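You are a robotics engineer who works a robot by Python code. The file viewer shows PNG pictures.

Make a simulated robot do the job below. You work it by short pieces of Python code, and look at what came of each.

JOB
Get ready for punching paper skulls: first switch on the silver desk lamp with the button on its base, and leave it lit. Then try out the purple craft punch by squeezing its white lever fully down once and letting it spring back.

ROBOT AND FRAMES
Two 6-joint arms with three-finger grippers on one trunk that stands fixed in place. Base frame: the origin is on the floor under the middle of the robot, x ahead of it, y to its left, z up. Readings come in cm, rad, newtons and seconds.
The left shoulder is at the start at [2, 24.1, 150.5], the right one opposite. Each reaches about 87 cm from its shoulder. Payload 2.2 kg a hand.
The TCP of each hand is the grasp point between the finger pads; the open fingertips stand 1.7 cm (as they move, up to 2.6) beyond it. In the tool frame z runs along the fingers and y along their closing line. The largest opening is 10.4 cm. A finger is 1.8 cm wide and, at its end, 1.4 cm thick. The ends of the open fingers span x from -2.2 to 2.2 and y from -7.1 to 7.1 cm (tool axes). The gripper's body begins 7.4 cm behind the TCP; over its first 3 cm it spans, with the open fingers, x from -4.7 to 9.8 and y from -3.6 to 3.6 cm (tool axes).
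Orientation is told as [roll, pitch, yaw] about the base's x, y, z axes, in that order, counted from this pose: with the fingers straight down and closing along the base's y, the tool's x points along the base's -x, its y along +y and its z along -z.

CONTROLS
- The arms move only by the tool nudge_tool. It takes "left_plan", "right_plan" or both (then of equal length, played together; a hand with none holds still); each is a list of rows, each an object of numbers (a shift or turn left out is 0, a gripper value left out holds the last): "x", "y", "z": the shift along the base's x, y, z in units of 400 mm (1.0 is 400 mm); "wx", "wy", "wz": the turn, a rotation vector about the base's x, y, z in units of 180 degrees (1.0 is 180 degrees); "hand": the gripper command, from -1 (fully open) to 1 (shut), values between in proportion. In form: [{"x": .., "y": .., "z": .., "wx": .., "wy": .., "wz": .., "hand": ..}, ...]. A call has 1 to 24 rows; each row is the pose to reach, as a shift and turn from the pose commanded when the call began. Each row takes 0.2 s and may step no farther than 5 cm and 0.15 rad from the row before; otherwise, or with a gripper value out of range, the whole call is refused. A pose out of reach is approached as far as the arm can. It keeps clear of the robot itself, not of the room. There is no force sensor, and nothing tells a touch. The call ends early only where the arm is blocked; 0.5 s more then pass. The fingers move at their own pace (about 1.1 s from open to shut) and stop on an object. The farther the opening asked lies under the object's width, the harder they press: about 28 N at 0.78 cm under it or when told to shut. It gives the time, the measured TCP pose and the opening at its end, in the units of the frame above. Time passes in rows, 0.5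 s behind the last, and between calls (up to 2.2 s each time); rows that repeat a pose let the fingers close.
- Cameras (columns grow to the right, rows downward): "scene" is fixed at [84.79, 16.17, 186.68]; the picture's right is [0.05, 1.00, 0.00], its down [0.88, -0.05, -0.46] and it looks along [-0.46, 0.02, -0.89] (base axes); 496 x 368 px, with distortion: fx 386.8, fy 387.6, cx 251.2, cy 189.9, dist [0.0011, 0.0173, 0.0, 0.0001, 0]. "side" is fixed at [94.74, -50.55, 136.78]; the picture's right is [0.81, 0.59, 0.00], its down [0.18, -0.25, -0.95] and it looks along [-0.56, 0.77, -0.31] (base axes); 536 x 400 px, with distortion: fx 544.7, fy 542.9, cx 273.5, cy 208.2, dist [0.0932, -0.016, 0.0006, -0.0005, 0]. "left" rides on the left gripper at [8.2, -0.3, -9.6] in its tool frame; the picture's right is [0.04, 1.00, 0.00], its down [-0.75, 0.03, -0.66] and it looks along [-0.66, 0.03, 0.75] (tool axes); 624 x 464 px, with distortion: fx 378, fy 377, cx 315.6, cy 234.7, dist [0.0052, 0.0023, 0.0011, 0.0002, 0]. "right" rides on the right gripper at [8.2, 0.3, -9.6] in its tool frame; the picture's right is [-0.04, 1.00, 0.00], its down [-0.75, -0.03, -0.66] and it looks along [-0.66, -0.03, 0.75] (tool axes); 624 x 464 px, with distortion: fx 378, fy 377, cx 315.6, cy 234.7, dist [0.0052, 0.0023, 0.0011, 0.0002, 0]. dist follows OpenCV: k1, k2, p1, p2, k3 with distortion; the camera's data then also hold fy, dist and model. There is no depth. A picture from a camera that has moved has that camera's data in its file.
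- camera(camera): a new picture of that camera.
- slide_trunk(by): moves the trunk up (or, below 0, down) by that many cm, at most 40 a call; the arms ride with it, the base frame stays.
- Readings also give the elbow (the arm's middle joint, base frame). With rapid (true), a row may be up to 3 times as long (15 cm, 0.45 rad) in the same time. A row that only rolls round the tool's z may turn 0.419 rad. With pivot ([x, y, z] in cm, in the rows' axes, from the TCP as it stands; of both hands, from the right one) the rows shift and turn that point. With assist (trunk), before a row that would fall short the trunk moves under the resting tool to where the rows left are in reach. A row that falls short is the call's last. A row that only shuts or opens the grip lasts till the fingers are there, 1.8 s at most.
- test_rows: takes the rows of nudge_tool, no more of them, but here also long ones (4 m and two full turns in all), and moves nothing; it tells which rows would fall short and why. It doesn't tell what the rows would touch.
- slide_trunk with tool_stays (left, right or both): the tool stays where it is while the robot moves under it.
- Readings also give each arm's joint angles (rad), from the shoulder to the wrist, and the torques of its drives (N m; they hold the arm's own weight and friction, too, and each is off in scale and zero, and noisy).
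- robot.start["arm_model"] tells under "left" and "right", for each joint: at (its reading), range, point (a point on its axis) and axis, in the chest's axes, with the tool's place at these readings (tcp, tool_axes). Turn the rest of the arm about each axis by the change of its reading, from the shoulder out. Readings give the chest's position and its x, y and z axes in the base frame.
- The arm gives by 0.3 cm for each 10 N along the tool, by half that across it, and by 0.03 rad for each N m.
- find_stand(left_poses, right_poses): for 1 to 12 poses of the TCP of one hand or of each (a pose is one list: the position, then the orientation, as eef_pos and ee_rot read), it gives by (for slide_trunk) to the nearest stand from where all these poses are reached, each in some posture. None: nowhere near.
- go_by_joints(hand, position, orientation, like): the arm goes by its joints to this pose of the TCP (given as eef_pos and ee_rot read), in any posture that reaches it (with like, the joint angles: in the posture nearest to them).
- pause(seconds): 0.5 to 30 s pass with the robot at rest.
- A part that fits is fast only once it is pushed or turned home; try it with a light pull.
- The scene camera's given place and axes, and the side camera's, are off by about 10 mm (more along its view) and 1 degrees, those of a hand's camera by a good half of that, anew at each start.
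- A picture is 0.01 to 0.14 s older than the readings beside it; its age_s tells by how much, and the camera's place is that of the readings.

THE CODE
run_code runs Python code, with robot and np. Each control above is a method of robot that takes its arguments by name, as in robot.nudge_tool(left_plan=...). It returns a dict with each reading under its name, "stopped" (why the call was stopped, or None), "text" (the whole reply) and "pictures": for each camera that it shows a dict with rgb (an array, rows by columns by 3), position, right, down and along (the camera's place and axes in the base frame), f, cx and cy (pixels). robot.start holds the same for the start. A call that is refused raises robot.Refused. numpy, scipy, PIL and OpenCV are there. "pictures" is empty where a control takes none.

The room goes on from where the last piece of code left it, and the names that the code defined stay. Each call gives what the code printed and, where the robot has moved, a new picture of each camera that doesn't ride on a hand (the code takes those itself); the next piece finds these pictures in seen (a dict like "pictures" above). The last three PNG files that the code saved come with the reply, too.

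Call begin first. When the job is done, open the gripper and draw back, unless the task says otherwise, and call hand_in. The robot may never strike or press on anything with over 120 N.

Request:
begin()

```text
The code runs in /workdir/runs/start0.
time_s: 0.0
left_eef_pos: [34.42, 41.8, 112.22]
left_ee_rot: [0.0, 0.0, -0.001]
left_gripper_width: 10.41
left_joint angles: [-0.038, 0.841, 0.0, 2.009, 0.876, -1.82, 0.332]
left_joint torques: [8.38, 12.34, 0.0, 5.29, 0.01, -0.06, -0.02]
left_elbow: [4.26, 49.78, 127.16]
right_eef_pos: [51.56, -24.1, 111.58]
right_ee_rot: [0.0, -0.001, 0.001]
right_gripper_width: 10.39
right_joint angles: [0.515, 0.0, 0.0, 1.497, 0.0, -2.011, 0.0]
right_joint torques: [17.83, -1.28, -0.62, 8.11, -0.12, -0.2, -0.19]
right_elbow: [21.28, -24.18, 122.06]
trunk travel left (down, up): [-69.7, 4.5]
chest position: [0.12, -0.06, 150.49]
chest axes: [[1.0, 0.0, -0.0008], [0.0, 1.0, -0.0001], [0.0008, 0.0001, 1.0]]
at 0 s; pictures: scene, side
```

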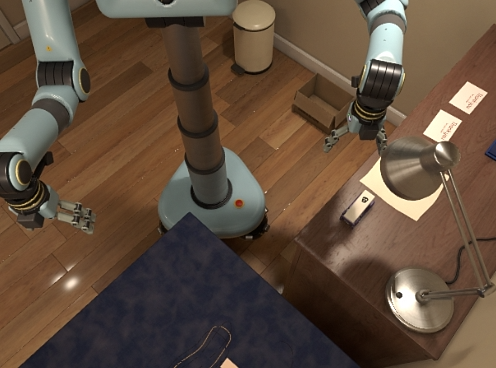

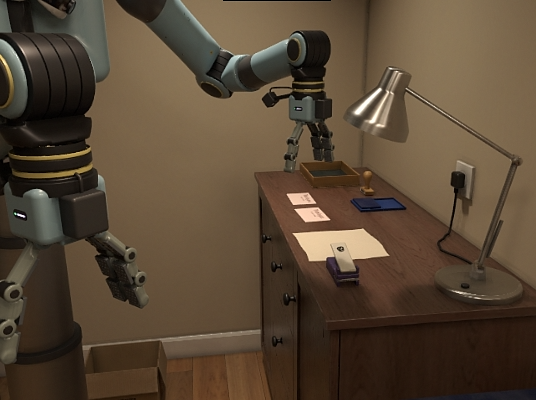

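```python
from PIL import Image
import cv2
print(robot.start.keys())
print(robot.start['arm_model'])
def save(p,name,s=2,crop=None):
    im=Image.fromarray(p['rgb'])
    if crop: im=im.crop(crop)
    im=im.resize((int(im.width*s),int(im.height*s)),Image.LANCZOS); im.save(name)
for k,p in robot.start['pictures'].items():
    print(k,{a:b for a,b in p.items() if a!='rgb'})
save(robot.start['pictures']['scene'],'a.png',4,(280,110,496,368))
save(robot.start['pictures']['side'],'b.png',4,(250,40,536,340))
r=robot.camera(camera='left'); print(r['text']); save(r['pictures']['left'],'c.png',1.5)
print({a:b for a,b in r['pictures']['left'].items() if a!='rgb'})
```

```text
dict_keys(['stopped', 'text', 'time_s', 'left_eef_pos', 'left_ee_rot', 'left_gripper_width', 'left_joint angles', 'left_joint torques', 'left_elbow', 'right_eef_pos', 'right_ee_rot', 'right_gripper_width', 'right_joint angles', 'right_joint torques', 'right_elbow', 'trunk travel left (down, up)', 'chest position', 'chest axes', 'pictures', 'arm_model'])
{'left': {'at': [-0.03822, 0.84055, 0.0, 2.0094, 0.87616, -1.82125, 0.33214], 'range': [[-1.15192, 2.96706], [-0.40143, 2.56563], [0.0, 0.0], [0.03491, 2.51327], [-2.86234, 2.86234], [-2.00713, 2.00713], [-3.00197, 3.00197]], 'point': [[1.95, 17.0, 0.03], [1.95, 24.1, 0.03], [1.69, 31.77, -6.83], [4.13, 49.67, -22.96], [14.63, 48.51, -22.32], [34.35, 41.7, -16.96], [34.35, 41.7, -22.46]], 'axis': [[0.0, -1.0, -0.0001], [0.9993, 0.0, -0.0378], [0.0, 0.0, 0.0], [-0.0282, -0.667, -0.7445], [-0.9154, 0.3164, -0.2488], [-0.3265, -0.9452, -0.0006], [-0.0012, -0.0003, 1.0]], 'slides': [False, False, False, False, False, False, False], 'tcp': [34.37, 41.7, -38.18], 'tool_axes': [[-1.0, 0.0005, -0.0012], [0.0005, 1.0, 0.0003], [0.0012, 0.0003, -1.0]]}, 'right': {'at': [0.51452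, 0.0, 0.0, 1.49714, 0.0, -2.0101, 0.0], 'range': [[-1.15192, 2.96706], [-0.40143, 2.56563], [0.0, 0.0], [0.03491, 2.51327], [-2.86234, 2.86234], [-2.00713, 2.00713], [-3.00197, 3.00197]], 'point': [[1.95, -17.04, 0.02], [1.95, -24.14, 0.02], [7.02, -24.14, -8.94], [21.5, -24.14, -28.35], [31.97, -24.14, -26.77], [51.45, -24.14, -17.57], [51.46, -24.14, -23.07]], 'axis': [[0.0, -1.0, -0.0001], [-0.8703, 0.0001, -0.4924], [0.0, 0.0, 0.0], [0.0, -1.0, -0.0001], [0.9043, -0.0001, 0.427], [0.0, -1.0, -0.0001], [0.0019, 0.0001, -1.0]], 'slides': [False, False, False, False, False, False, False], 'tcp': [51.49, -24.14, -38.79], 'tool_axes': [[-1.0, 0.0, -0.0019], [0.0, 1.0, 0.0001], [0.0019, 0.0001, -1.0]]}}
scene {'position': array([ 84.79,  16.17, 186.68]), 'right': array([0.0515, 0.9987, 0.    ]), 'down': array([ 0.8847, -0.0456, -0.4639]), 'along': array([-0.4632,  0.0239, -0.8859]), 'f': 386.8, 'cx': 251.2, 'cy': 189.9, 'fy': 387.6, 'dist': array([0.0011, 0.0173, 0.    , 0.0001, 0.    ]), 'model': 'radial', 'age_s': 0.046}
right {'position': array([ 43.38, -23.71, 121.27]), 'right': array([ 4.100e-02,  9.992e-01, -5.000e-04]), 'down': array([ 0.7536, -0.0306,  0.6566]), 'along': array([ 0.6561, -0.0273, -0.7542]), 'f': 378.0, 'cx': 315.6, 'cy': 234.7, 'fy': 377.0, 'dist': array([0.0052, 0.0023, 0.0011, 0.0002, 0.    ]), 'model': 'radial', 'age_s': 0.031}
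left {'position': array([ 26.33,  41.44, 122.06]), 'right': array([-3.900e-02,  9.992e-01, -1.000e-04]), 'down': array([0.7541, 0.0295, 0.656 ]), 'along': array([ 0.6556,  0.0254, -0.7547]), 'f': 378.0, 'cx': 315.6, 'cy': 234.7, 'fy': 377.0, 'dist': array([0.0052, 0.0023, 0.0011, 0.0002, 0.    ]), 'model': 'radial', 'age_s': 0.049}
side {'position': array([ 94.74, -50.55, 136.78]), 'right': array([0.8066, 0.5912, 0.    ]), 'down': array([ 0.1822, -0.2487, -0.9513]), 'along': array([-0.5624,  0.7673, -0.3083]), 'f': 544.7, 'cx': 273.5, 'cy': 208.2, 'fy': 542.9, 'dist': array([ 0.0932, -0.016 ,  0.0006, -0.0005,  0.    ]), 'model': 'radial', 'age_s': 0.048}
taken
{'position': array([ 26.33,  41.44, 122.06]), 'right': array([-3.900e-02,  9.992e-01, -1.000e-04]), 'down': array([0.7541, 0.0295, 0.656 ]), 'along': array([ 0.6556,  0.0254, -0.7547]), 'f': 378.0, 'cx': 315.6, 'cy': 234.7, 'fy': 377.0, 'dist': array([0.0052, 0.0023, 0.0011, 0.0002, 0.    ]), 'model': 'radial', 'age_s': 0.049}
at 0 s; pictures: a.png, b.png, c.png
```

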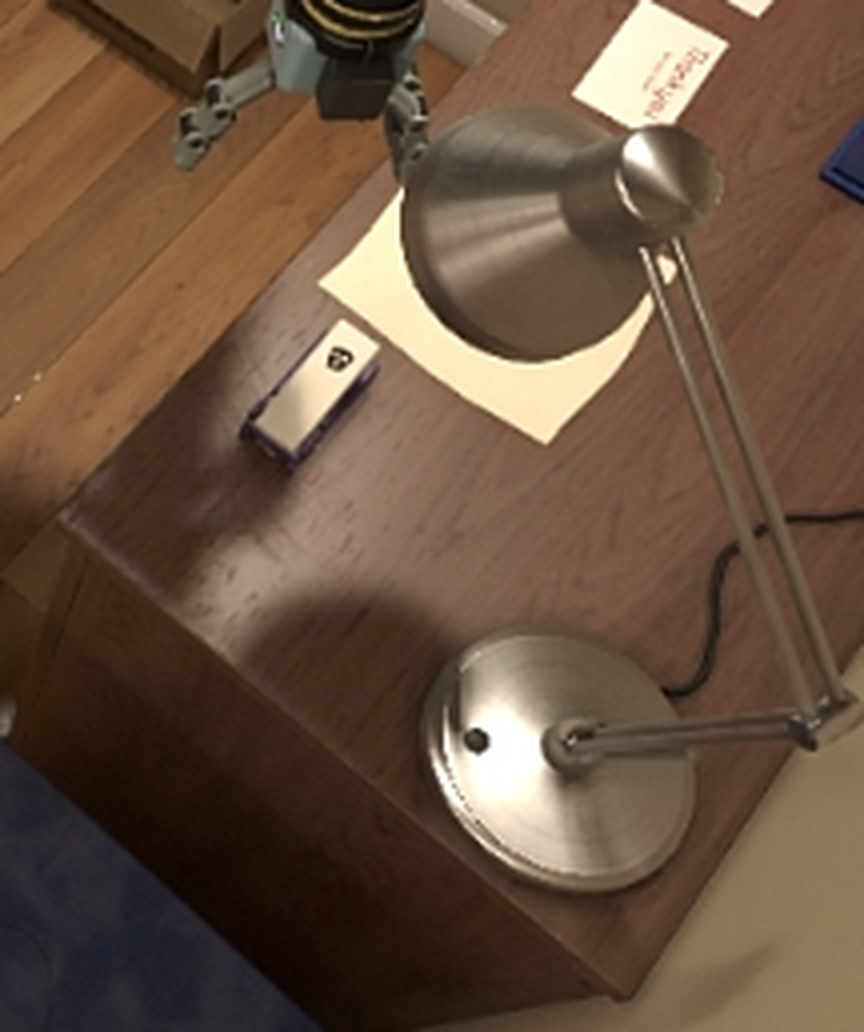

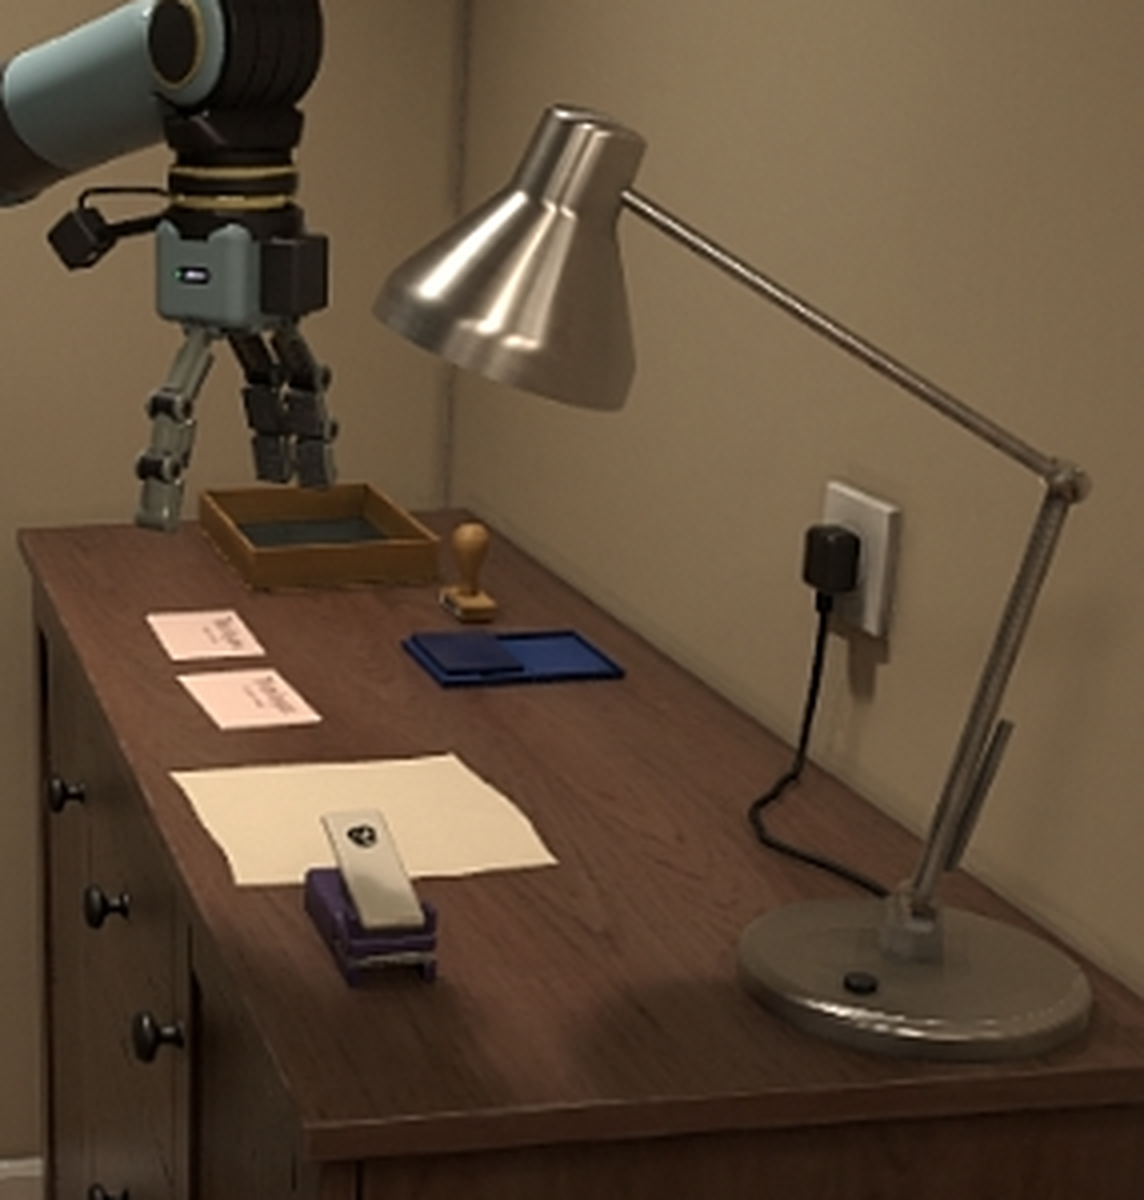

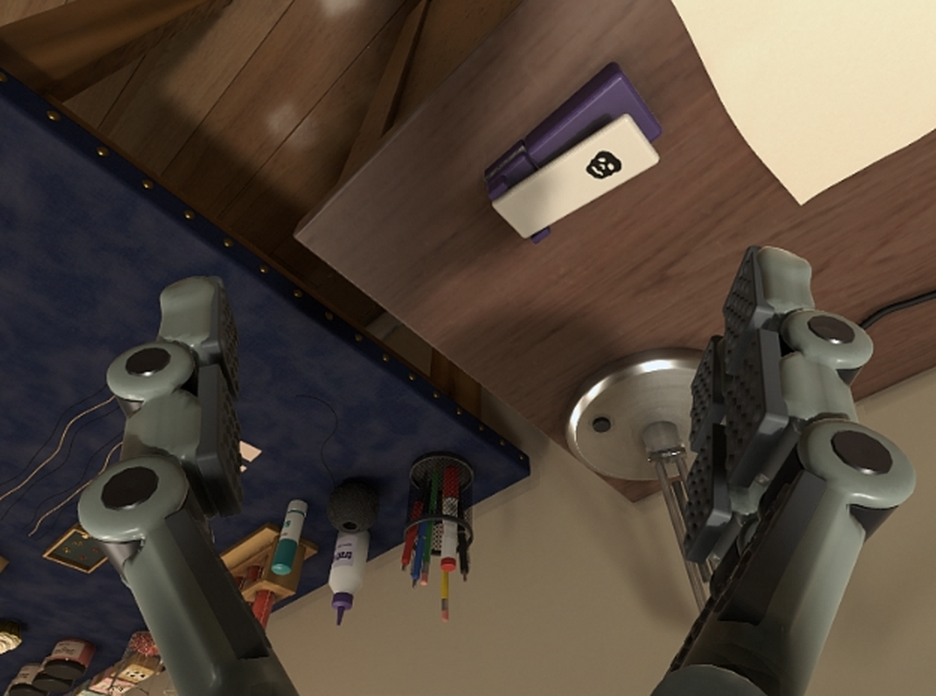

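```python
np.set_printoptions(precision=2,suppress=True)
def ray(p,uv):
    K=np.array([[p['f'],0,p['cx']],[0,p['fy'],p['cy']],[0,0,1.]])
    n=cv2.undistortPoints(np.array([[uv]],float),K,np.array(p['dist'],float))[0,0]
    d=p['right']*n[0]+p['down']*n[1]+p['along']; return np.array(p['position'],float),d/np.linalg.norm(d)
def tri(*obs):
    A=np.zeros((3,3));b=np.zeros(3);rs=[]
    for p,uv in obs:
        o,d=ray(p,uv);M=np.eye(3)-np.outer(d,d);A+=M;b+=M@o;rs.append((o,M))
    x=np.linalg.solve(A,b);return x,np.array([np.linalg.norm(M@(x-o)) for o,M in rs])
def proj(p,X):
    X=np.atleast_2d(np.array(X,float))-p['position']
    c=np.c_[X@p['right'],X@p['down'],X@p['along']]
    K=np.array([[p['f'],0,p['cx']],[0,p['fy'],p['cy']],[0,0,1.]])
    return cv2.projectPoints(c,np.zeros(3),np.zeros(3),K,np.array(p['dist'],float))[0][:,0]
def onz(p,uv,z):
    o,d=ray(p,uv);return o+d*(z-o[2])/d[2]
S0=robot.start['pictures']['scene'];D0=robot.start['pictures']['side'];L0=r['pictures']['left']
s=lambda u,v:(S0,(280+u/4-.375,110+v/4-.375)); d=lambda u,v:(D0,(250+u/4-.375,40+v/4-.375)); l=lambda u,v:(L0,(u/1.5-.17,v/1.5-.17))
print('button',tri(s(477,740),d(860,980),l(601,424)))
print('skull',tri(s(340,358),d(362,836),l(603,165)))
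print('lever tipL',tri(s(342,320),d(322,814),l(629,113)))
print('lever tipR',tri(s(380,346),d(380,810),l(660,158)))
print('lever backL',tri(s(254,422),d(363,928),l(492,201)))
print('lever backR',tri(s(293,453),d(425,924),l(525,238)))
print('desk corner',tri(s(60,516),d(306,1128),l(295,236)))
print('paper corner',tri(s(547,443),d(557,862),l(802,204)))
print('paper corner2',tri(s(319,285),d(236,884)))
print('lamp top',tri(s(672,175),d(597,120)))
print('lamp arm head',tri(s(660,243),d(627,198)))
print('lamp elbow',tri(s(830,718),d(1066,482)))
print('lamp pivot',tri(s(574,740),d(915,905),l(664,452)))
print('shade centre',tri(s(525,235),d(503,355)))
print('desk corner 2',tri(s(628,998),l(632,501)))
```

```text
button (array([65.16, 54.81, 87.14]), array([0.52, 0.63, 0.22]))
skull (array([39.33, 49.73, 90.5 ]), array([0.38, 0.36, 0.38]))
lever tipL (array([36.38, 50.43, 90.79]), array([0.2 , 0.3 , 0.34]))
lever tipR (array([38.72, 52.68, 90.9 ]), array([0.29, 0.43, 0.34]))
lever backL (array([42.9 , 43.63, 88.18]), array([0.45, 0.43, 0.38]))
lever backR (array([45.39, 45.94, 88.26]), array([0.45, 0.4 , 0.31]))
desk corner (array([47.86, 29.65, 84.63]), array([0.74, 0.61, 0.61]))
paper corner (array([44.02, 65.6 , 84.65]), array([0.34, 0.43, 0.14]))
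paper corner2 (array([30.08, 51.75, 84.43]), array([0.13, 0.13]))
lamp top (array([ 49.45,  52.43, 129.53]), array([0.03, 0.03]))
lamp arm head (array([ 50.89,  53.18, 125.88]), array([0.07, 0.07]))
lamp elbow (array([ 70.07,  61.9 , 112.61]), array([0.5, 0.5]))
lamp pivot (array([65.96, 60.06, 89.59]), array([0.59, 0.7 , 0.17]))
shade centre (array([ 45.72,  51.21, 117.99]), array([0.14, 0.14]))
desk corner 2 (array([79.77, 61.16, 85.09]), array([0.05, 0.05]))
at 0 s; pictures: none, as the robot has not moved
```

```python
from scipy.spatial.transform import Rotation as Rot
from scipy.optimize import least_squares
AM=robot.start['arm_model']
R0=np.diag([-1.,1,-1])
def rpy2R(rpy): return Rot.from_euler('xyz',rpy).as_matrix()@R0
def R2rpy(R): return Rot.from_matrix(R@R0.T).as_euler('xyz')
def fk(q,hand='left',cp=(0.12,-0.06,150.49),cR=np.eye(3)):
    m=AM[hand];R=np.eye(3);t=np.zeros(3);pts=[]
    for i in range(7):
        p=np.array(m['point'][i]);a=np.array(m['axis'][i])
        pts.append(R@p+t)
        if np.linalg.norm(a)<.5: continue
        Ri=Rot.from_rotvec(a/np.linalg.norm(a)*(q[i]-m['at'][i])).as_matrix()
        t=t+R@(p-Ri@p);R=R@Ri
    tcp=R@np.array(m['tcp'])+t;TR=R@np.array(m['tool_axes']).T
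    cp=np.array(cp)
    return cR@tcp+cp,cR@TR,np.array(pts)@cR.T+cp
def ik(pos,R,q0,hand='left',cp=(0.12,-0.06,150.49),cR=np.eye(3)):
    idx=[0,1,3,4,5,6];rg=np.array(AM[hand]['range'])[idx]
    def full(x):
        q=np.zeros(7);q[idx]=x;return q
    def f(x):
        p,TR,_=fk(full(x),hand,cp,cR);return np.r_[p-pos,20*Rot.from_matrix(TR@R.T).as_rotvec()]
    so=least_squares(f,np.clip(np.array(q0)[idx],rg[:,0]+1e-3,rg[:,1]-1e-3),bounds=(rg[:,0],rg[:,1]))
    return full(so.x),np.linalg.norm(so.fun)
print(fk(robot.start['left_joint angles']))
rr=robot.camera(camera='right');RR0=rr['pictures']['right'];save(RR0,'a.png',1.5)
save(S0,'b.png',2.5)
for z in (70,75,80): print(z,onz(S0,(190,213),z),onz(S0,(360,367),z),onz(S0,(20,367),z),onz(L0,(529/1.5,455/1.5),z),onz(L0,(0,70/1.5),z))
```

```text
(array([ 34.52,  41.66, 112.32]), array([[-1.,  0.,  0.],
       [ 0.,  1.,  0.],
       [-0.,  0., -1.]]), array([[  2.07,  16.94, 150.52],
       [  2.07,  24.04, 150.52],
       [  1.81,  31.71, 143.66],
       [  4.26,  49.62, 127.54],
       [ 14.76,  48.46, 128.18],
       [ 34.48,  41.66, 133.54],
       [ 34.48,  41.66, 128.04]]))
70 [31.32 -1.31 70.  ] [79.98 46.31 70.  ] [ 75.01 -46.64  70.  ] [90.97 51.98 70.  ] [41.42  1.98 70.  ]
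75 [33.61 -0.56 75.  ] [80.19 45.02 75.  ] [ 75.43 -43.95  75.  ] [84.76 50.97 75.  ] [39.97  5.77 75.  ]
80 [35.91  0.19 80.  ] [80.39 43.73 80.  ] [ 75.85 -41.26  80.  ] [78.55 49.96 80.  ] [38.52  9.56 80.  ]
at 0 s; pictures: a.png, b.png
```

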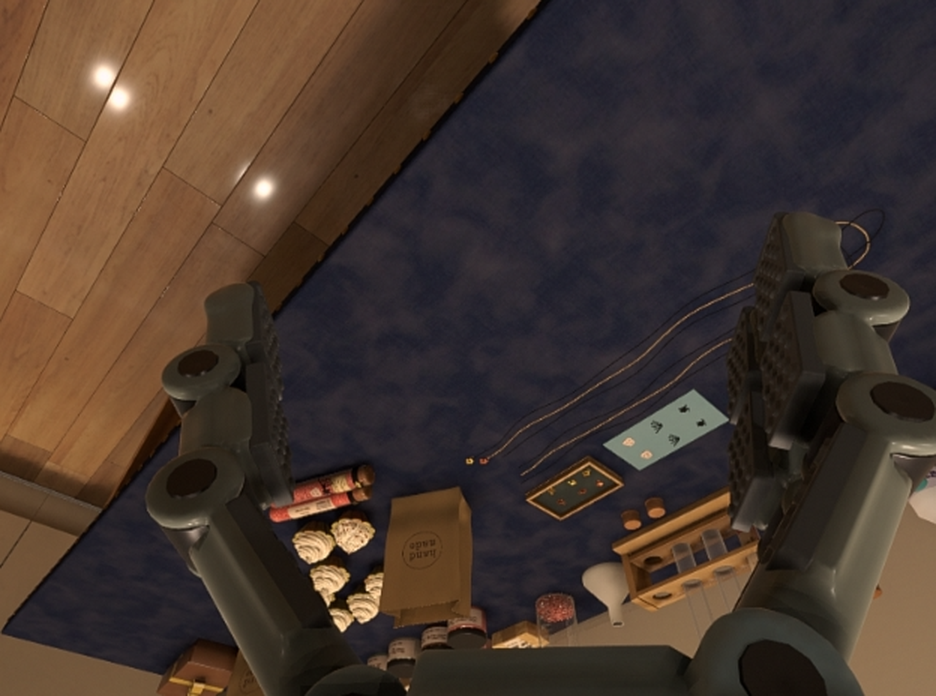

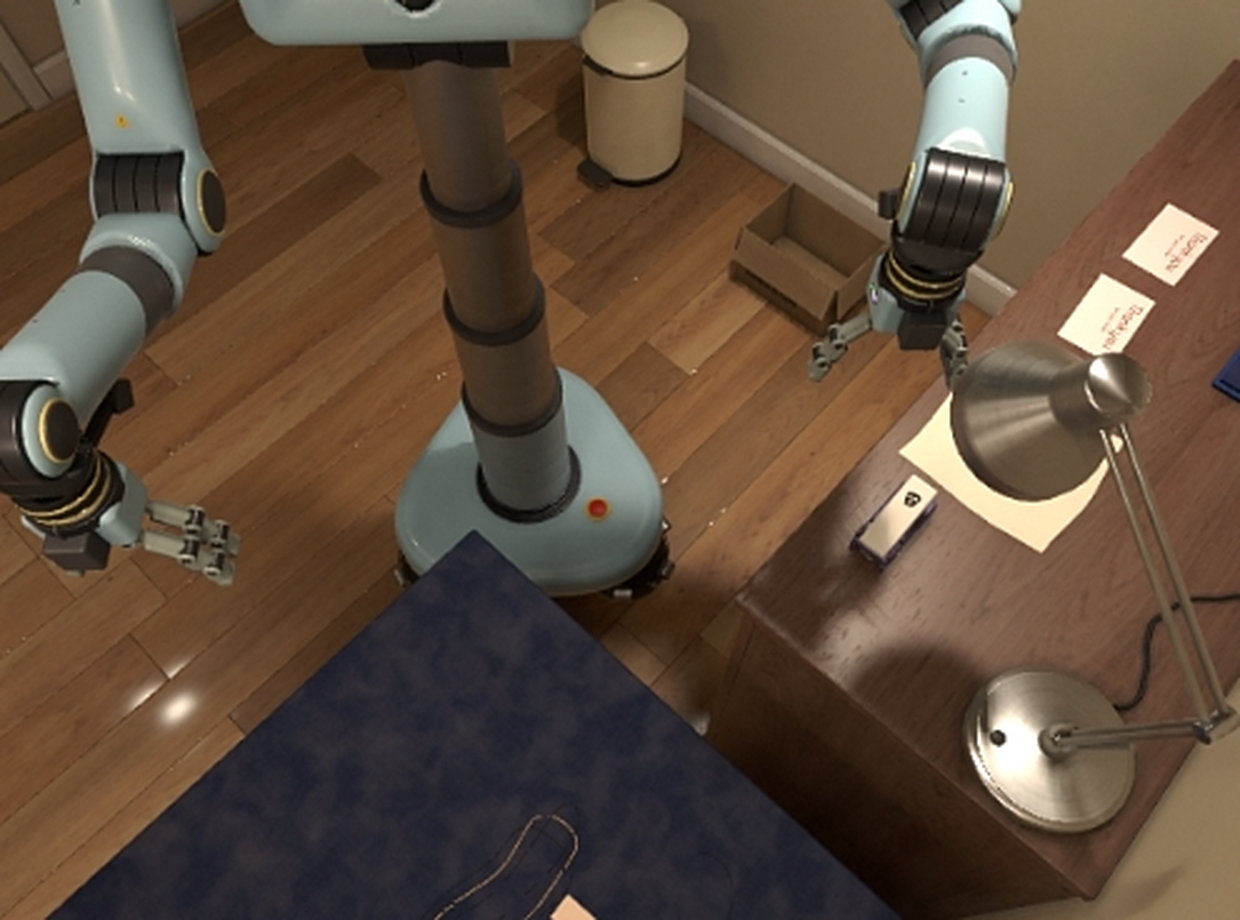

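```python
def Rtilt(az,t,spin=0):
    az=np.radians(az);t=np.radians(t)
    h=np.array([np.cos(az),np.sin(az),0]);up=np.array([0,0,1.])
    z=h*np.sin(t)-up*np.cos(t);y=h*np.cos(t)+up*np.sin(t);x=np.cross(y,z)
    return np.c_[x,y,z]@Rot.from_euler('z',spin,degrees=True).as_matrix()
# lamp as a point cloud
ax=np.array([49.45,52.43,129.53])-np.array([45.72,51.21,118]);ax/=np.linalg.norm(ax)
e1=np.cross(ax,[0,0,1]);e1/=np.linalg.norm(e1);e2=np.cross(ax,e1)
LP=[]
for h,rad in [(-1,7.2),(0,7.2),(2,6.6),(4,5.3),(6,4),(8,2.9),(10,2.8),(12.5,2.7)]:
    for a in np.linspace(0,2*np.pi,32,endpoint=False): LP.append(np.array([45.72,51.21,118])+ax*h+rad*(e1*np.cos(a)+e2*np.sin(a)))
for A,B in [((50.9,53.2,125.9),(70.1,61.9,112.6)),((70.1,61.9,112.6),(66,60,89.6))]:
    for u in np.linspace(0,1,25): LP.append(np.array(A)*(1-u)+np.array(B)*u)
LP=np.array(LP)
def segd(P,a,b):
    u=np.clip((P-a)@(b-a)/((b-a)@(b-a)+1e-9),0,1);return np.linalg.norm(P-(a+u[:,None]*(b-a)),axis=1).min()
def clear(q,dz):
    p,R,J=fk(q,'left',(0.12,-0.06,150.49+dz))
    T=lambda v:p+R@np.array(v,float)
    return dict(upper=segd(LP,J[1],J[3])-6.5,fore=min(segd(LP,J[3],J[4]),segd(LP,J[4],J[5]))-5,wrist=segd(LP,J[5],J[5])-6.5,body=segd(LP,J[5],T([0,0,-9]))-5.5,cam=segd(LP,T([8.2,0,-10]),T([9,0,-13]))-3.5,fing=segd(LP,T([0,0,-7]),T([0,0,0]))-3.5)
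def show(pos,R,dz,q0):
    q,e=ik(np.array(pos,float),R,q0,'left',(0.12,-0.06,150.49+dz))
    J=fk(q,'left',(0.12,-0.06,150.49+dz))[2]
    print(np.array(pos),dz,'q',q,'err %.2f'%e,'elb',J[3],'wr',J[5],{k:round(float(v),1) for k,v in clear(q,dz).items()});return q
q0=np.array(robot.start['left_joint angles'])
show(robot.start['left_eef_pos'],R0,0,q0)
for az,t in [(50,30),(50,40),(60,35)]:
  for dz in (-25,-32,-40):
    print(az,t,end=' ');show((64.3,53.8,89.5),Rtilt(az,t),dz,[0.8,0.3,0,1,0,-1.3,0])
for dz in (0,-15,-25,-32): show((50,30,103),Rtilt(50,35),dz,q0)
for az,t in [(45,35),(20,35),(90,35),(70,40)]:
  for dz in (0,-15,-25,-32):
    print(az,t,end=' ');show((37.5,49.5,92),Rtilt(az,t),dz,q0)
```

```text
[ 34.42  41.8  112.22] 0 q [-0.04  0.85  0.    2.01  0.88 -1.81  0.33] err 0.00 elb [  4.15  49.76 127.69] wr [ 34.43  41.81 133.44] {'upper': 29.0, 'fore': 9.7, 'wrist': 8.2, 'body': 2.3, 'cam': 11.3, 'fing': 4.0}
50 30 [64.3 53.8 89.5] -25 q [ 0.8   0.39  0.    0.9  -0.03 -1.31 -0.93] err 0.00 elb [ 26.89  37.23 105.59] wr [ 57.49  45.68 107.88] {'upper': 14.7, 'fore': 4.0, 'wrist': 3.2, 'body': 4.2, 'cam': 10.1, 'fing': 2.9}
50 30 [64.3 53.8 89.5] -32 q [ 0.85  0.42  0.    1.03 -0.02 -1.48 -0.96] err 0.00 elb [ 27.61  38.   100.08] wr [ 57.49  45.68 107.88] {'upper': 18.0, 'fore': 4.5, 'wrist': 3.2, 'body': 4.2, 'cam': 10.1, 'fing': 2.9}
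50 30 [64.3 53.8 89.5] -40 q [ 0.96  0.43  0.    1.09 -0.03 -1.64 -1.01] err 0.00 elb [29.28 38.44 95.05] wr [ 57.49  45.68 107.88] {'upper': 21.2, 'fore': 4.7, 'wrist': 3.2, 'body': 4.2, 'cam': 10.1, 'fing': 2.9}
50 40 [64.3 53.8 89.5] -25 q [ 0.68  0.37  0.    1.05 -0.16 -1.22 -0.85] err 0.00 elb [ 24.59  36.61 102.68] wr [ 55.54  43.36 105.76] {'upper': 18.4, 'fore': 6.3, 'wrist': 4.8, 'body': 5.8, 'cam': 11.2, 'fing': 2.9}
50 40 [64.3 53.8 89.5] -32 q [ 0.73  0.4   0.    1.18 -0.12 -1.39 -0.9 ] err 0.00 elb [25.47 37.51 97.12] wr [ 55.54  43.36 105.76] {'upper': 21.6, 'fore': 6.3, 'wrist': 4.8, 'body': 5.8, 'cam': 11.2, 'fing': 2.9}
50 40 [64.3 53.8 89.5] -40 q [ 0.84  0.42  0.    1.25 -0.11 -1.55 -0.97] err 0.00 elb [27.39 38.12 91.87] wr [ 55.54  43.36 105.76] {'upper': 24.8, 'fore': 6.3, 'wrist': 4.8, 'body': 5.8, 'cam': 11.2, 'fing': 2.9}
60 35 [64.3 53.8 89.5] -25 q [ 0.8   0.35  0.    0.89 -0.21 -1.3  -0.71] err 0.00 elb [ 27.36  35.69 105.22] wr [ 58.22  43.27 106.89] {'upper': 15.4, 'fore': 5.9, 'wrist': 5.2, 'body': 6.2, 'cam': 11.1, 'fing': 2.9}
60 35 [64.3 53.8 89.5] -32 q [ 0.84  0.37  0.    1.03 -0.19 -1.47 -0.77] err 0.00 elb [28.02 36.42 99.54] wr [ 58.22  43.27 106.89] {'upper': 18.7, 'fore': 6.4, 'wrist': 5.2, 'body': 6.2, 'cam': 11.1, 'fing': 2.9}
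60 35 [64.3 53.8 89.5] -40 q [ 0.95  0.38  0.    1.1  -0.2  -1.63 -0.85] err 0.00 elb [29.67 36.88 94.37] wr [ 58.22  43.27 106.89] {'upper': 22.1, 'fore': 6.7, 'wrist': 5.2, 'body': 6.2, 'cam': 11.1, 'fing': 2.9}
[ 50  30 103] 0 q [ 0.16 -0.09  0.    1.6  -0.56 -1.36 -0.7 ] err 0.00 elb [ 10.51  20.86 117.27] wr [ 42.18  20.68 120.39] {'upper': 32.9, 'fore': 18.6, 'wrist': 17.1, 'body': 13.8, 'cam': 12.1, 'fing': 15.7}
[ 50  30 103] -15 q [ 0.3  -0.13  0.    1.92 -0.59 -1.75 -0.93] err 0.00 elb [ 14.99  19.69 103.88] wr [ 42.18  20.68 120.39] {'upper': 32.6, 'fore': 18.6, 'wrist': 17.1, 'body': 13.8, 'cam': 12.1, 'fing': 15.7}
[ 50  30 103] -25 q [ 0.49 -0.14  0.    2.01 -0.66 -1.99 -1.09] err 0.00 elb [20.71 19.16 96.95] wr [ 42.18  20.68 120.39] {'upper': 32.0, 'fore': 18.6, 'wrist': 17.1, 'body': 13.8, 'cam': 12.1, 'fing': 15.7}
[ 50  30 103] -32 q [ 0.6  -0.22  0.    2.04 -0.83 -2.01 -1.23] err 1.81 elb [23.58 16.54 92.67] wr [ 41.52  19.09 118.83] {'upper': 33.8, 'fore': 20.1, 'wrist': 18.6, 'body': 15.0, 'cam': 13.4, 'fing': 16.8}
45 35 [37.5 49.5 92. ] 0 q [-0.2   0.45  0.    1.53 -0.06 -0.93 -0.57] err 0.00 elb [ -1.17  38.97 119.64] wr [ 28.9   40.9  109.39] {'upper': 34.8, 'fore': 11.0, 'wrist': 9.5, 'body': 10.5, 'cam': 17.4, 'fing': 18.7}
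45 35 [37.5 49.5 92. ] -15 q [-0.29  0.77  0.    1.99  0.18 -1.31 -0.43] err 0.00 elb [ -2.08  47.97 111.08] wr [ 28.9   40.9  109.39] {'upper': 34.1, 'fore': 11.0, 'wrist': 9.5, 'body': 10.5, 'cam': 17.4, 'fing': 18.7}
45 35 [37.5 49.5 92. ] -25 q [-0.32  1.18  0.    2.2   0.47 -1.42 -0.15] err 0.00 elb [  0.88  55.73 112.06] wr [ 28.9   40.9  109.39] {'upper': 31.2, 'fore': 11.0, 'wrist': 9.5, 'body': 10.5, 'cam': 17.4, 'fing': 18.7}
45 35 [37.5 49.5 92. ] -32 q [-0.32  1.57  0.    2.27  0.73 -1.37  0.1 ] err 0.76 elb [  4.96  58.36 117.55] wr [ 29.71  40.18 109.23] {'upper': 27.6, 'fore': 10.9, 'wrist': 9.4, 'body': 10.4, 'cam': 17.1, 'fing': 18.7}
20 35 [37.5 49.5 92. ] 0 q [-0.28  0.58  0.    1.51  0.3  -0.68 -1.08] err 0.00 elb [ -3.02  42.72 122.02] wr [ 26.07  45.34 109.39] {'upper': 35.9, 'fore': 11.7, 'wrist': 10.2, 'body': 11.2, 'cam': 16.5, 'fing': 18.8}
20 35 [37.5 49.5 92. ] -15 q [-0.48  1.05  0.    1.98  0.42 -0.9  -0.63] err 0.00 elb [ -3.06  53.83 118.99] wr [ 26.07  45.34 109.39] {'upper': 34.3, 'fore': 11.7, 'wrist': 10.2, 'body': 11.2, 'cam': 16.5, 'fing': 18.8}
20 35 [37.5 49.5 92. ] -25 q [-0.57  1.57  0.    2.16  0.55 -0.95 -0.16] err 2.26 elb [  4.63  58.36 123.87] wr [ 28.16  43.23 108.7 ] {'upper': 28.2, 'fore': 11.2, 'wrist': 9.7, 'body': 10.7, 'cam': 15.8, 'fing': 19.3}
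20 35 [37.5 49.5 92. ] -32 q [-0.32  1.57  0.    2.23  0.78 -1.21 -0.31] err 4.22 elb [  4.96  58.36 117.56] wr [ 30.51  41.4  109.06] {'upper': 27.6, 'fore': 10.0, 'wrist': 8.5, 'body': 9.5, 'cam': 14.4, 'fing': 18.8}
90 35 [37.5 49.5 92. ] 0 q [ 0.06  0.3   0.    1.32 -0.32 -1.38  0.04] err 0.00 elb [  7.02  34.15 117.96] wr [ 37.5   37.34 109.39] {'upper': 28.7, 'fore': 7.9, 'wrist': 6.4, 'body': 7.4, 'cam': 17.3, 'fing': 18.0}
90 35 [37.5 49.5 92. ] -15 q [ 0.03  0.45  0.    1.79 -0.16 -1.82 -0.05] err 0.00 elb [  6.06  39.1  104.79] wr [ 37.5   37.34 109.39] {'upper': 30.5, 'fore': 7.9, 'wrist': 6.4, 'body': 7.4, 'cam': 17.3, 'fing': 18.0}
90 35 [37.5 49.5 92. ] -25 q [ 0.07  0.62  0.    2.01  0.01 -2.01 -0.03] err 1.44 elb [ 7.06 44.05 97.92] wr [ 36.35  37.82 108.69] {'upper': 31.0, 'fore': 8.6, 'wrist': 7.1, 'body': 8.1, 'cam': 18.3, 'fing': 18.8}
90 35 [37.5 49.5 92. ] -32 q [ 0.05  0.99  0.    2.16  0.5  -2.01  0.24] err 3.54 elb [ 6.12 52.66 99.77] wr [ 33.72  40.17 109.52] {'upper': 30.5, 'fore': 8.2, 'wrist': 6.7, 'body': 7.7, 'cam': 19.0, 'fing': 18.7}
70 40 [37.5 49.5 92. ] 0 q [-0.08  0.31  0.    1.43 -0.39 -1.16 -0.17] err 0.00 elb [  2.53  34.46 117.68] wr [ 32.84  36.69 108.26] {'upper': 32.7, 'fore': 11.3, 'wrist': 9.8, 'body': 10.8, 'cam': 18.5, 'fing': 18.8}
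70 40 [37.5 49.5 92. ] -15 q [-0.12  0.5   0.    1.92 -0.18 -1.59 -0.26] err 0.00 elb [  1.38  40.43 105.22] wr [ 32.84  36.69 108.26] {'upper': 33.5, 'fore': 11.3, 'wrist': 9.8, 'body': 10.8, 'cam': 18.5, 'fing': 18.8}
70 40 [37.5 49.5 92. ] -25 q [-0.05  0.68  0.    2.13  0.   -1.87 -0.24] err 0.00 elb [ 3.82 45.52 98.64] wr [ 32.84  36.69 108.26] {'upper': 32.6, 'fore': 11.3, 'wrist': 9.8, 'body': 10.8, 'cam': 18.5, 'fing': 18.8}
70 40 [37.5 49.5 92. ] -32 q [ 0.04  0.85  0.    2.23  0.2  -2.01 -0.17] err 0.44 elb [ 5.95 49.74 95.9 ] wr [ 32.43  37.02 108.14] {'upper': 32.1, 'fore': 11.4, 'wrist': 9.9, 'body': 10.9, 'cam': 18.8, 'fing': 18.9}
at 0 s; pictures: none, as the robot has not moved
```

```python
CMD={h:[np.array(robot.start[h+'_eef_pos'],float),rpy2R(robot.start[h+'_ee_rot'])] for h in('left','right')}
last=robot.start;DZ=0
def rows_for(h,wps,grip=None,step=2.5,rstep=0.09):
    p0,Rb=CMD[h];pc,Rc=p0,Rb;rows=[];poses=[]
    for p,R in wps:
        p=np.array(p,float);R=Rc if R is None else R
        rv=Rot.from_matrix(R@Rc.T).as_rotvec()
        n=max(1,int(np.ceil(max(np.linalg.norm(p-pc)/step,np.linalg.norm(rv)/rstep)-1e-6)))
        for i in range(1,n+1):
            pi=pc+(p-pc)*i/n;Ri=Rot.from_rotvec(rv*i/n).as_matrix()@Rc
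            dd=(pi-p0)/40;w=Rot.from_matrix(Ri@Rb.T).as_rotvec()/np.pi
            row=dict(zip(('x','y','z','wx','wy','wz'),map(float,np.r_[dd,w])))
            if grip is not None: row['hand']=grip
            rows.append(row);poses.append((pi,Ri))
        pc,Rc=p,R
    return rows,poses
def dry(wps,**k):
    rows,poses=rows_for('left',wps,**k);q=np.array(last['left_joint angles']);dz=last['chest position'][2]-150.49
    for p,R in poses: q=show(p,R,dz,q)
    print(len(rows),robot.test_rows(left_plan=rows[:24])['text'])
def stat(r,h='left'):
    print('t',r['time_s'],'stopped',r['stopped'],h,'pos',r[h+'_eef_pos'],'cmd',CMD[h][0],'rot',r[h+'_ee_rot'],'w',r[h+'_gripper_width'],'\n  q',r[h+'_joint angles'],'tau',r[h+'_joint torques'],'chest',r['chest position'])
def move(h,wps,quiet=False,**k):
    global last
    rows,poses=rows_for(h,wps,**k);assert len(rows)<=24,len(rows)
    last=robot.nudge_tool(**{h+'_plan':rows})
    if last['stopped']:
        print(last['text']);CMD[h]=[np.array(last[h+'_eef_pos'],float),rpy2R(last[h+'_ee_rot'])]
    else: CMD[h]=list(poses[-1])
    if not quiet: stat(last,h)
    return last
def cam(n='left'): return robot.camera(camera=n)['pictures'][n]
RB=Rtilt(58,38)
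dry([((33,32,109),None),((50,32,104),RB)])
```

```text
[ 34.14  39.84 111.58] 0.0 q [-0.04  0.76  0.    2.04  0.81 -1.86  0.33] err 0.00 elb [  4.17  47.79 125.65] wr [ 34.14  39.85 132.8 ] {'upper': 28.6, 'fore': 10.2, 'wrist': 8.7, 'body': 3.7, 'cam': 12.3, 'fing': 5.6}
[ 33.85  37.88 110.93] 0.0 q [-0.04  0.68  0.    2.06  0.73 -1.91  0.32] err 0.00 elb [  4.15  45.55 123.68] wr [ 33.86  37.89 132.15] {'upper': 28.6, 'fore': 10.9, 'wrist': 9.4, 'body': 5.2, 'cam': 13.5, 'fing': 7.2}
[ 33.57  35.92 110.29] 0.0 q [-0.04  0.59  0.    2.08  0.64 -1.96  0.3 ] err 0.00 elb [  4.1   43.04 121.85] wr [ 33.57  35.93 131.51] {'upper': 28.9, 'fore': 11.9, 'wrist': 10.4, 'body': 6.8, 'cam': 14.8, 'fing': 8.9}
[ 33.28  33.96 109.64] 0.0 q [-0.04  0.49  0.    2.1   0.55 -1.99  0.26] err 0.00 elb [  3.98  40.28 120.19] wr [ 33.29  33.97 130.86] {'upper': 29.5, 'fore': 13.0, 'wrist': 11.5, 'body': 8.6, 'cam': 16.2, 'fing': 10.8}
[ 33.  32. 109.] 0.0 q [-0.05  0.41  0.    2.12  0.46 -2.01  0.23] err 0.24 elb [  3.52  37.7  118.92] wr [ 32.79  32.2  130.14] {'upper': 30.7, 'fore': 14.0, 'wrist': 12.5, 'body': 10.3, 'cam': 17.7, 'fing': 12.6}
[ 34.7  32.  108.5] 0.0 q [-0.02  0.32  0.    2.08  0.29 -2.01  0.09] err 0.38 elb [  4.58  34.91 117.92] wr [ 33.95  30.88 129.5 ] {'upper': 30.7, 'fore': 14.2, 'wrist': 12.7, 'body': 10.0, 'cam': 16.8, 'fing': 12.2}
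[ 36.4  32.  108. ] 0.0 q [ 0.03  0.23  0.    2.03  0.12 -2.01 -0.06] err 0.05 elb [  5.99  31.95 117.21] wr [ 35.43  29.34 129.  ] {'upper': 30.6, 'fore': 14.5, 'wrist': 13.0, 'body': 9.9, 'cam': 15.9, 'fing': 12.0}
[ 38.1  32.  107.5] 0.0 q [ 0.05  0.16  0.    1.98 -0.03 -1.97 -0.18] err 0.00 elb [  6.95  29.66 116.88] wr [ 36.61  28.04 128.29] {'upper': 30.8, 'fore': 14.9, 'wrist': 13.4, 'body': 9.9, 'cam': 15.1, 'fing': 11.9}
[ 39.8  32.  107. ] 0.0 q [ 0.08  0.11  0.    1.93 -0.15 -1.91 -0.28] err 0.00 elb [  7.73  27.7  116.73] wr [ 37.68  26.8  127.46] {'upper': 31.1, 'fore': 15.3, 'wrist': 13.8, 'body': 10.0, 'cam': 14.3, 'fing': 11.9}
[ 41.5  32.  106.5] 0.0 q [ 0.1   0.06  0.    1.88 -0.26 -1.83 -0.36] err 0.00 elb [  8.43  26.02 116.72] wr [ 38.69  25.63 126.55] {'upper': 31.5, 'fore': 15.8, 'wrist': 14.3, 'body': 10.2, 'cam': 13.7, 'fing': 12.0}
[ 43.2  32.  106. ] 0.0 q [ 0.12  0.02  0.    1.83 -0.35 -1.75 -0.43] err 0.00 elb [  9.06  24.6  116.79] wr [ 39.65  24.52 125.54] {'upper': 31.7, 'fore': 16.2, 'wrist': 14.7, 'body': 10.4, 'cam': 13.1, 'fing': 12.2}
[ 44.9  32.  105.5] 0.0 q [ 0.13 -0.02  0.    1.77 -0.43 -1.67 -0.48] err 0.00 elb [  9.65  23.43 116.91] wr [ 40.57  23.49 124.45] {'upper': 31.9, 'fore': 16.8, 'wrist': 15.3, 'body': 10.8, 'cam': 12.6, 'fing': 12.6}
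[ 46.6  32.  105. ] 0.0 q [ 0.15 -0.05  0.    1.71 -0.51 -1.58 -0.52] err 0.00 elb [ 10.23  22.47 117.08] wr [ 41.44  22.54 123.28] {'upper': 32.1, 'fore': 17.3, 'wrist': 15.8, 'body': 11.3, 'cam': 12.2, 'fing': 12.9}
[ 48.3  32.  104.5] 0.0 q [ 0.17 -0.07  0.    1.65 -0.58 -1.49 -0.55] err 0.00 elb [ 10.81  21.72 117.27] wr [ 42.28  21.69 122.04] {'upper': 32.1, 'fore': 17.8, 'wrist': 16.3, 'body': 11.8, 'cam': 11.8, 'fing': 13.4}
[ 50.  32. 104.] 0.0 q [ 0.19 -0.08  0.    1.58 -0.64 -1.4  -0.57] err 0.00 elb [ 11.43  21.15 117.49] wr [ 43.08  20.93 120.73] {'upper': 32.0, 'fore': 18.3, 'wrist': 16.8, 'body': 12.4, 'cam': 11.6, 'fing': 14.0}
15 left hand would fall short: row 6 (row 6: joint 5 at its end (1 is at the shoulder); short by 1.8 cm and 0.087 rad; another posture of the arm reaches the last pose; with assist the robot looks for a place from which the rows are in reach)
at 0 s; pictures: scene, side
```

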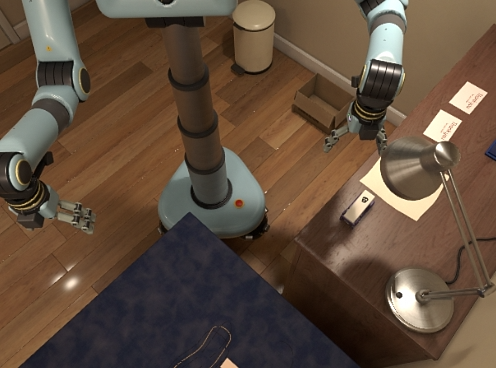

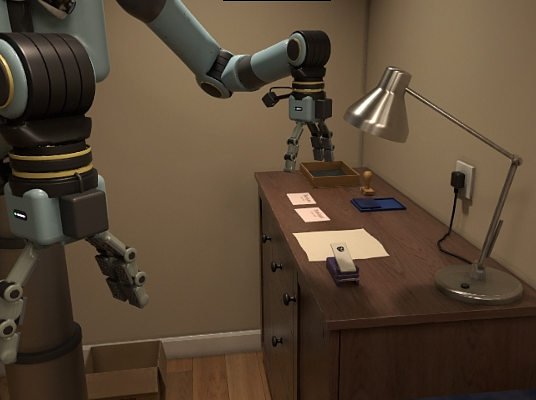

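```python
wps=[((33.5,35,106),None),((48,33,103),RB)]
rows,_=rows_for('left',wps);t=robot.test_rows(left_plan=rows)['text'];print(t)
if 'short' not in t:
    move('left',wps); L1=cam(); save(L1,'a.png',1.5)
```

```text
every row is in reach
t 3.4 stopped None left pos [48.03, 32.86, 103.03] cmd [ 48.  33. 103.] rot [0.663, 0.002, -0.562] w 10.41 
  q [0.129, -0.068, 0.0, 1.63, -0.625, -1.393, -0.569] tau [11.41, 0.34, -0.07, 8.4, -0.77, 0.54, 0.01] chest [0.13, -0.05, 150.49]
at 3 s; pictures: scene, side, a.png
```

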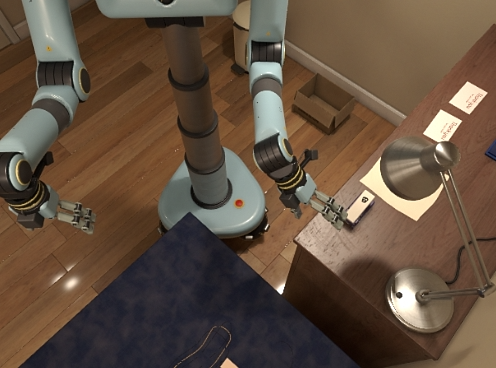

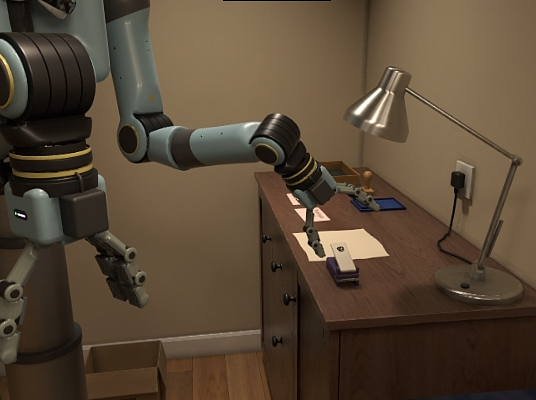

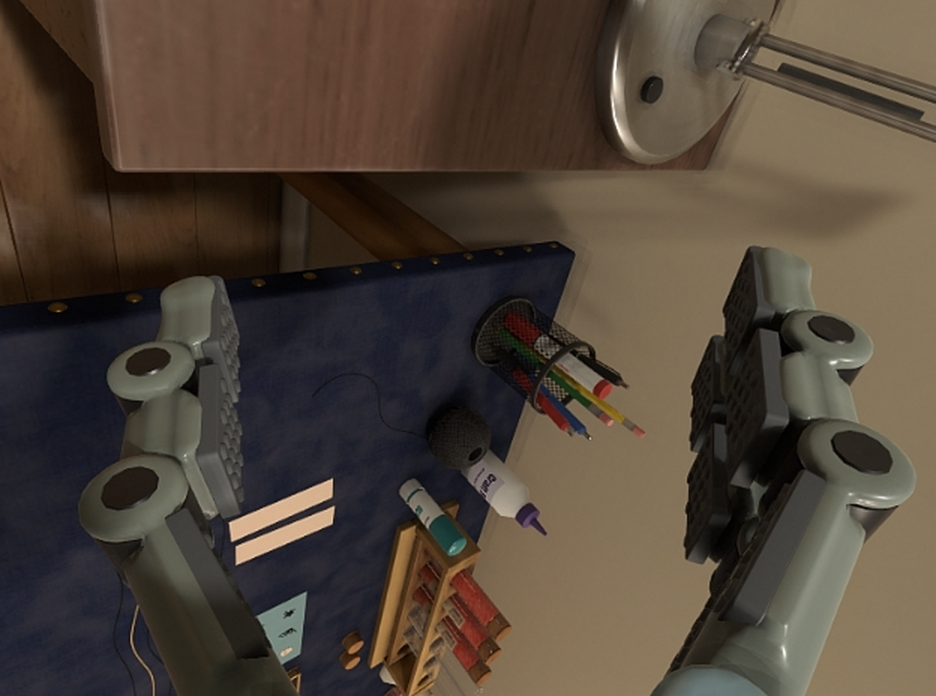

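```python
move('left',[((48,33,103),None)],grip=1)
last=robot.slide_trunk(by=-22,tool_stays='left');print(last['text'])
L2=cam(); save(L2,'a.png',1.5)
```

```text
t 4.5 stopped None left pos [47.86, 32.89, 102.93] cmd [ 48.  33. 103.] rot [0.662, 0.001, -0.562] w 0.0 
  q [0.129, -0.066, 0.0, 1.627, -0.623, -1.391, -0.567] tau [12.02, 0.67, -0.29, 8.24, -0.74, 0.62, -0.07] chest [0.13, -0.09, 150.49]
time_s: 8.5
left_eef_pos: [47.82, 32.89, 102.98]
left_ee_rot: [0.662, 0.001, -0.562]
left_gripper_width: 0.0
left_joint angles: [0.401, -0.106, 0.0, 2.053, -0.709, -1.934, -0.972]
left_joint torques: [13.65, -0.31, 0.08, 6.53, -0.56, 0.82, -0.04]
left_elbow: [18.23, 20.57, 97.95]
right_eef_pos: [51.52, -24.09, 88.93]
right_ee_rot: [0.0, 0.01, -0.001]
right_gripper_width: 10.39
right_joint angles: [0.518, 0.0, 0.0, 1.508, 0.0, -2.011, 0.0]
right_joint torques: [17.42, -0.72, -0.34, 8.01, -0.08, -0.16, -0.18]
right_elbow: [21.72, -24.15, 99.55]
trunk travel left (down, up): [-47.7, 26.5]
chest position: [0.58, 0.04, 128.41]
chest axes: [[0.9997, 0.0, -0.026], [0.0, 1.0, 0.0], [0.026, 0.0, 0.9997]]
at 9 s; pictures: scene, side, a.png
```

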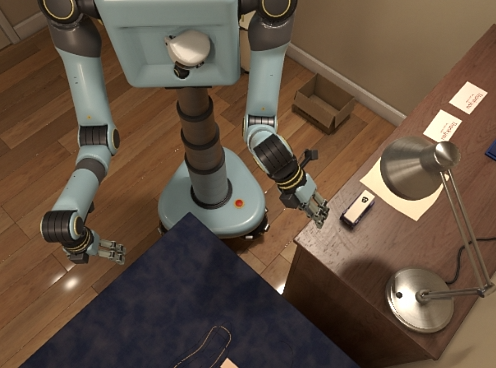

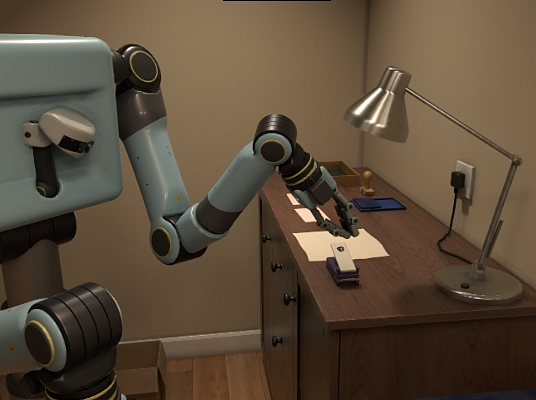

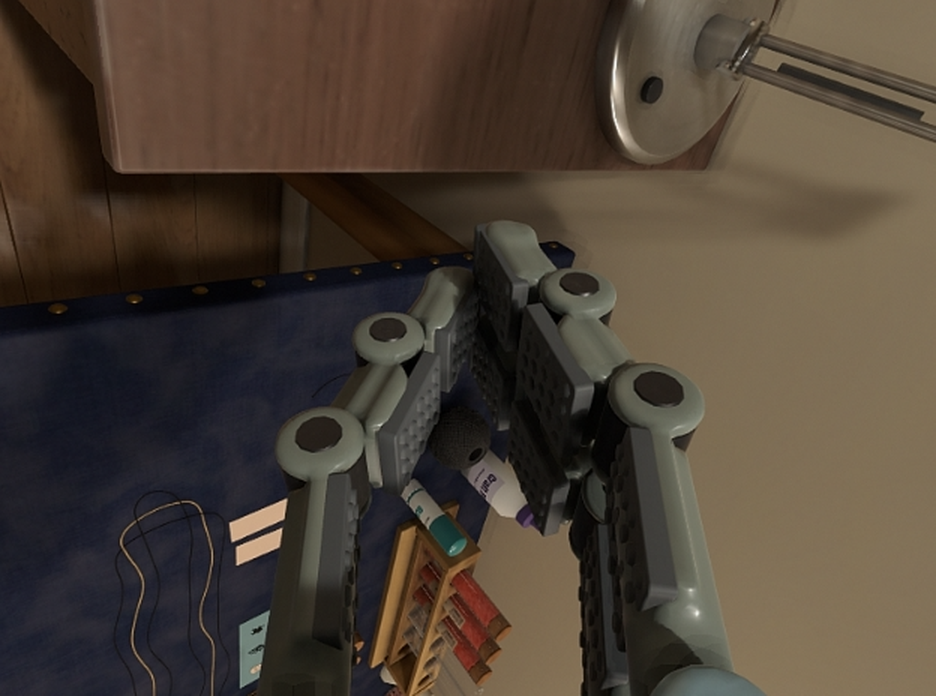

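```python
CMD['right']=[np.array(last['right_eef_pos'],float),rpy2R(last['right_ee_rot'])]
print(tri((L0,(601/1.5-.17,424/1.5-.17)),(L2,(652/1.5-.17,90/1.5-.17))))
wps=[((55,42,97),None),((59,48,95),None)]
dry(wps)
```

```text
(array([64.85, 54.59, 87.21]), array([0., 0.]))
[ 49.17  34.5  102.  ] -22.080000000000013 q [ 0.4  -0.03  0.    1.98 -0.62 -1.92 -0.9 ] err 0.00 elb [18.13 23.18 97.97] wr [ 42.25  23.43 118.73] {'upper': 31.0, 'fore': 15.7, 'wrist': 14.2, 'body': 11.0, 'cam': 10.9, 'fing': 13.0}
[ 50.33  36.   101.  ] -22.080000000000013 q [ 0.4   0.03  0.    1.93 -0.55 -1.89 -0.86] err 0.00 elb [18.36 25.21 98.1 ] wr [ 43.41  24.93 117.73] {'upper': 29.9, 'fore': 14.1, 'wrist': 12.6, 'body': 10.3, 'cam': 10.0, 'fing': 12.4}
[ 51.5  37.5 100. ] -22.080000000000013 q [ 0.41  0.09  0.    1.87 -0.48 -1.85 -0.82] err 0.00 elb [18.6  26.98 98.35] wr [ 44.58  26.43 116.73] {'upper': 28.8, 'fore': 12.6, 'wrist': 11.1, 'body': 9.6, 'cam': 9.1, 'fing': 12.1}
[52.67 39.   99.  ] -22.080000000000013 q [ 0.42  0.13  0.    1.81 -0.43 -1.81 -0.79] err 0.00 elb [18.87 28.51 98.69] wr [ 45.75  27.93 115.73] {'upper': 27.8, 'fore': 11.2, 'wrist': 9.7, 'body': 8.9, 'cam': 8.4, 'fing': 11.9}
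[53.83 40.5  98.  ] -22.080000000000013 q [ 0.44  0.17  0.    1.74 -0.39 -1.77 -0.76] err 0.00 elb [19.19 29.83 99.11] wr [ 46.92  29.43 114.73] {'upper': 26.9, 'fore': 9.8, 'wrist': 8.3, 'body': 8.2, 'cam': 8.1, 'fing': 12.0}
[55. 42. 97.] -22.080000000000013 q [ 0.45  0.2   0.    1.67 -0.35 -1.72 -0.74] err 0.00 elb [19.58 30.96 99.58] wr [ 48.08  30.93 113.73] {'upper': 25.9, 'fore': 8.7, 'wrist': 7.2, 'body': 7.6, 'cam': 8.0, 'fing': 12.2}
[56.33 44.   96.33] -22.080000000000013 q [ 0.48  0.24  0.    1.59 -0.31 -1.67 -0.72] err 0.00 elb [ 20.24  32.35 100.37] wr [ 49.42  32.93 113.06] {'upper': 24.4, 'fore': 7.1, 'wrist': 5.6, 'body': 6.5, 'cam': 7.7, 'fing': 12.1}
[57.67 46.   95.67] -22.080000000000013 q [ 0.51  0.28  0.    1.5  -0.27 -1.61 -0.72] err 0.00 elb [ 20.98  33.5  101.24] wr [ 50.75  34.93 112.4 ] {'upper': 22.9, 'fore': 5.9, 'wrist': 4.4, 'body': 5.3, 'cam': 7.7, 'fing': 12.2}
[59. 48. 95.] -22.080000000000013 q [ 0.55  0.31  0.    1.41 -0.24 -1.55 -0.71] err 0.00 elb [ 21.82  34.45 102.2 ] wr [ 52.08  36.93 111.73] {'upper': 21.4, 'fore': 4.8, 'wrist': 3.3, 'body': 4.3, 'cam': 7.7, 'fing': 11.1}
9 every row is in reach
at 9 s; pictures: scene, side
```

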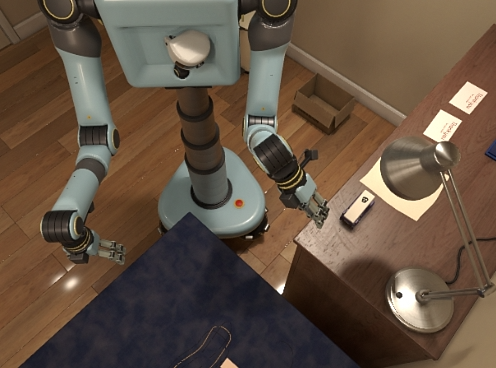

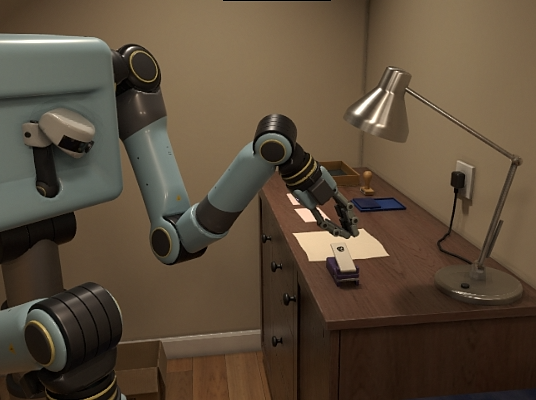

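```python
wps=[((55,42,97),None)]
rows,_=rows_for('left',wps);t=robot.test_rows(left_plan=rows)['text'];print(t)
if 'short' not in t:
    move('left',wps); L3=cam(); save(L3,'a.png',1.5)
```

```text
every row is in reach
t 10.2 stopped None left pos [54.97, 42.03, 97.05] cmd [55. 42. 97.] rot [0.664, 0.0, -0.559] w 0.0 
  q [0.463, 0.202, 0.0, 1.702, -0.351, -1.731, -0.738] tau [15.44, 4.35, -0.13, 8.22, -0.75, 0.8, -0.09] chest [0.58, 0.02, 128.4]
at 10 s; pictures: scene, side, a.png
```

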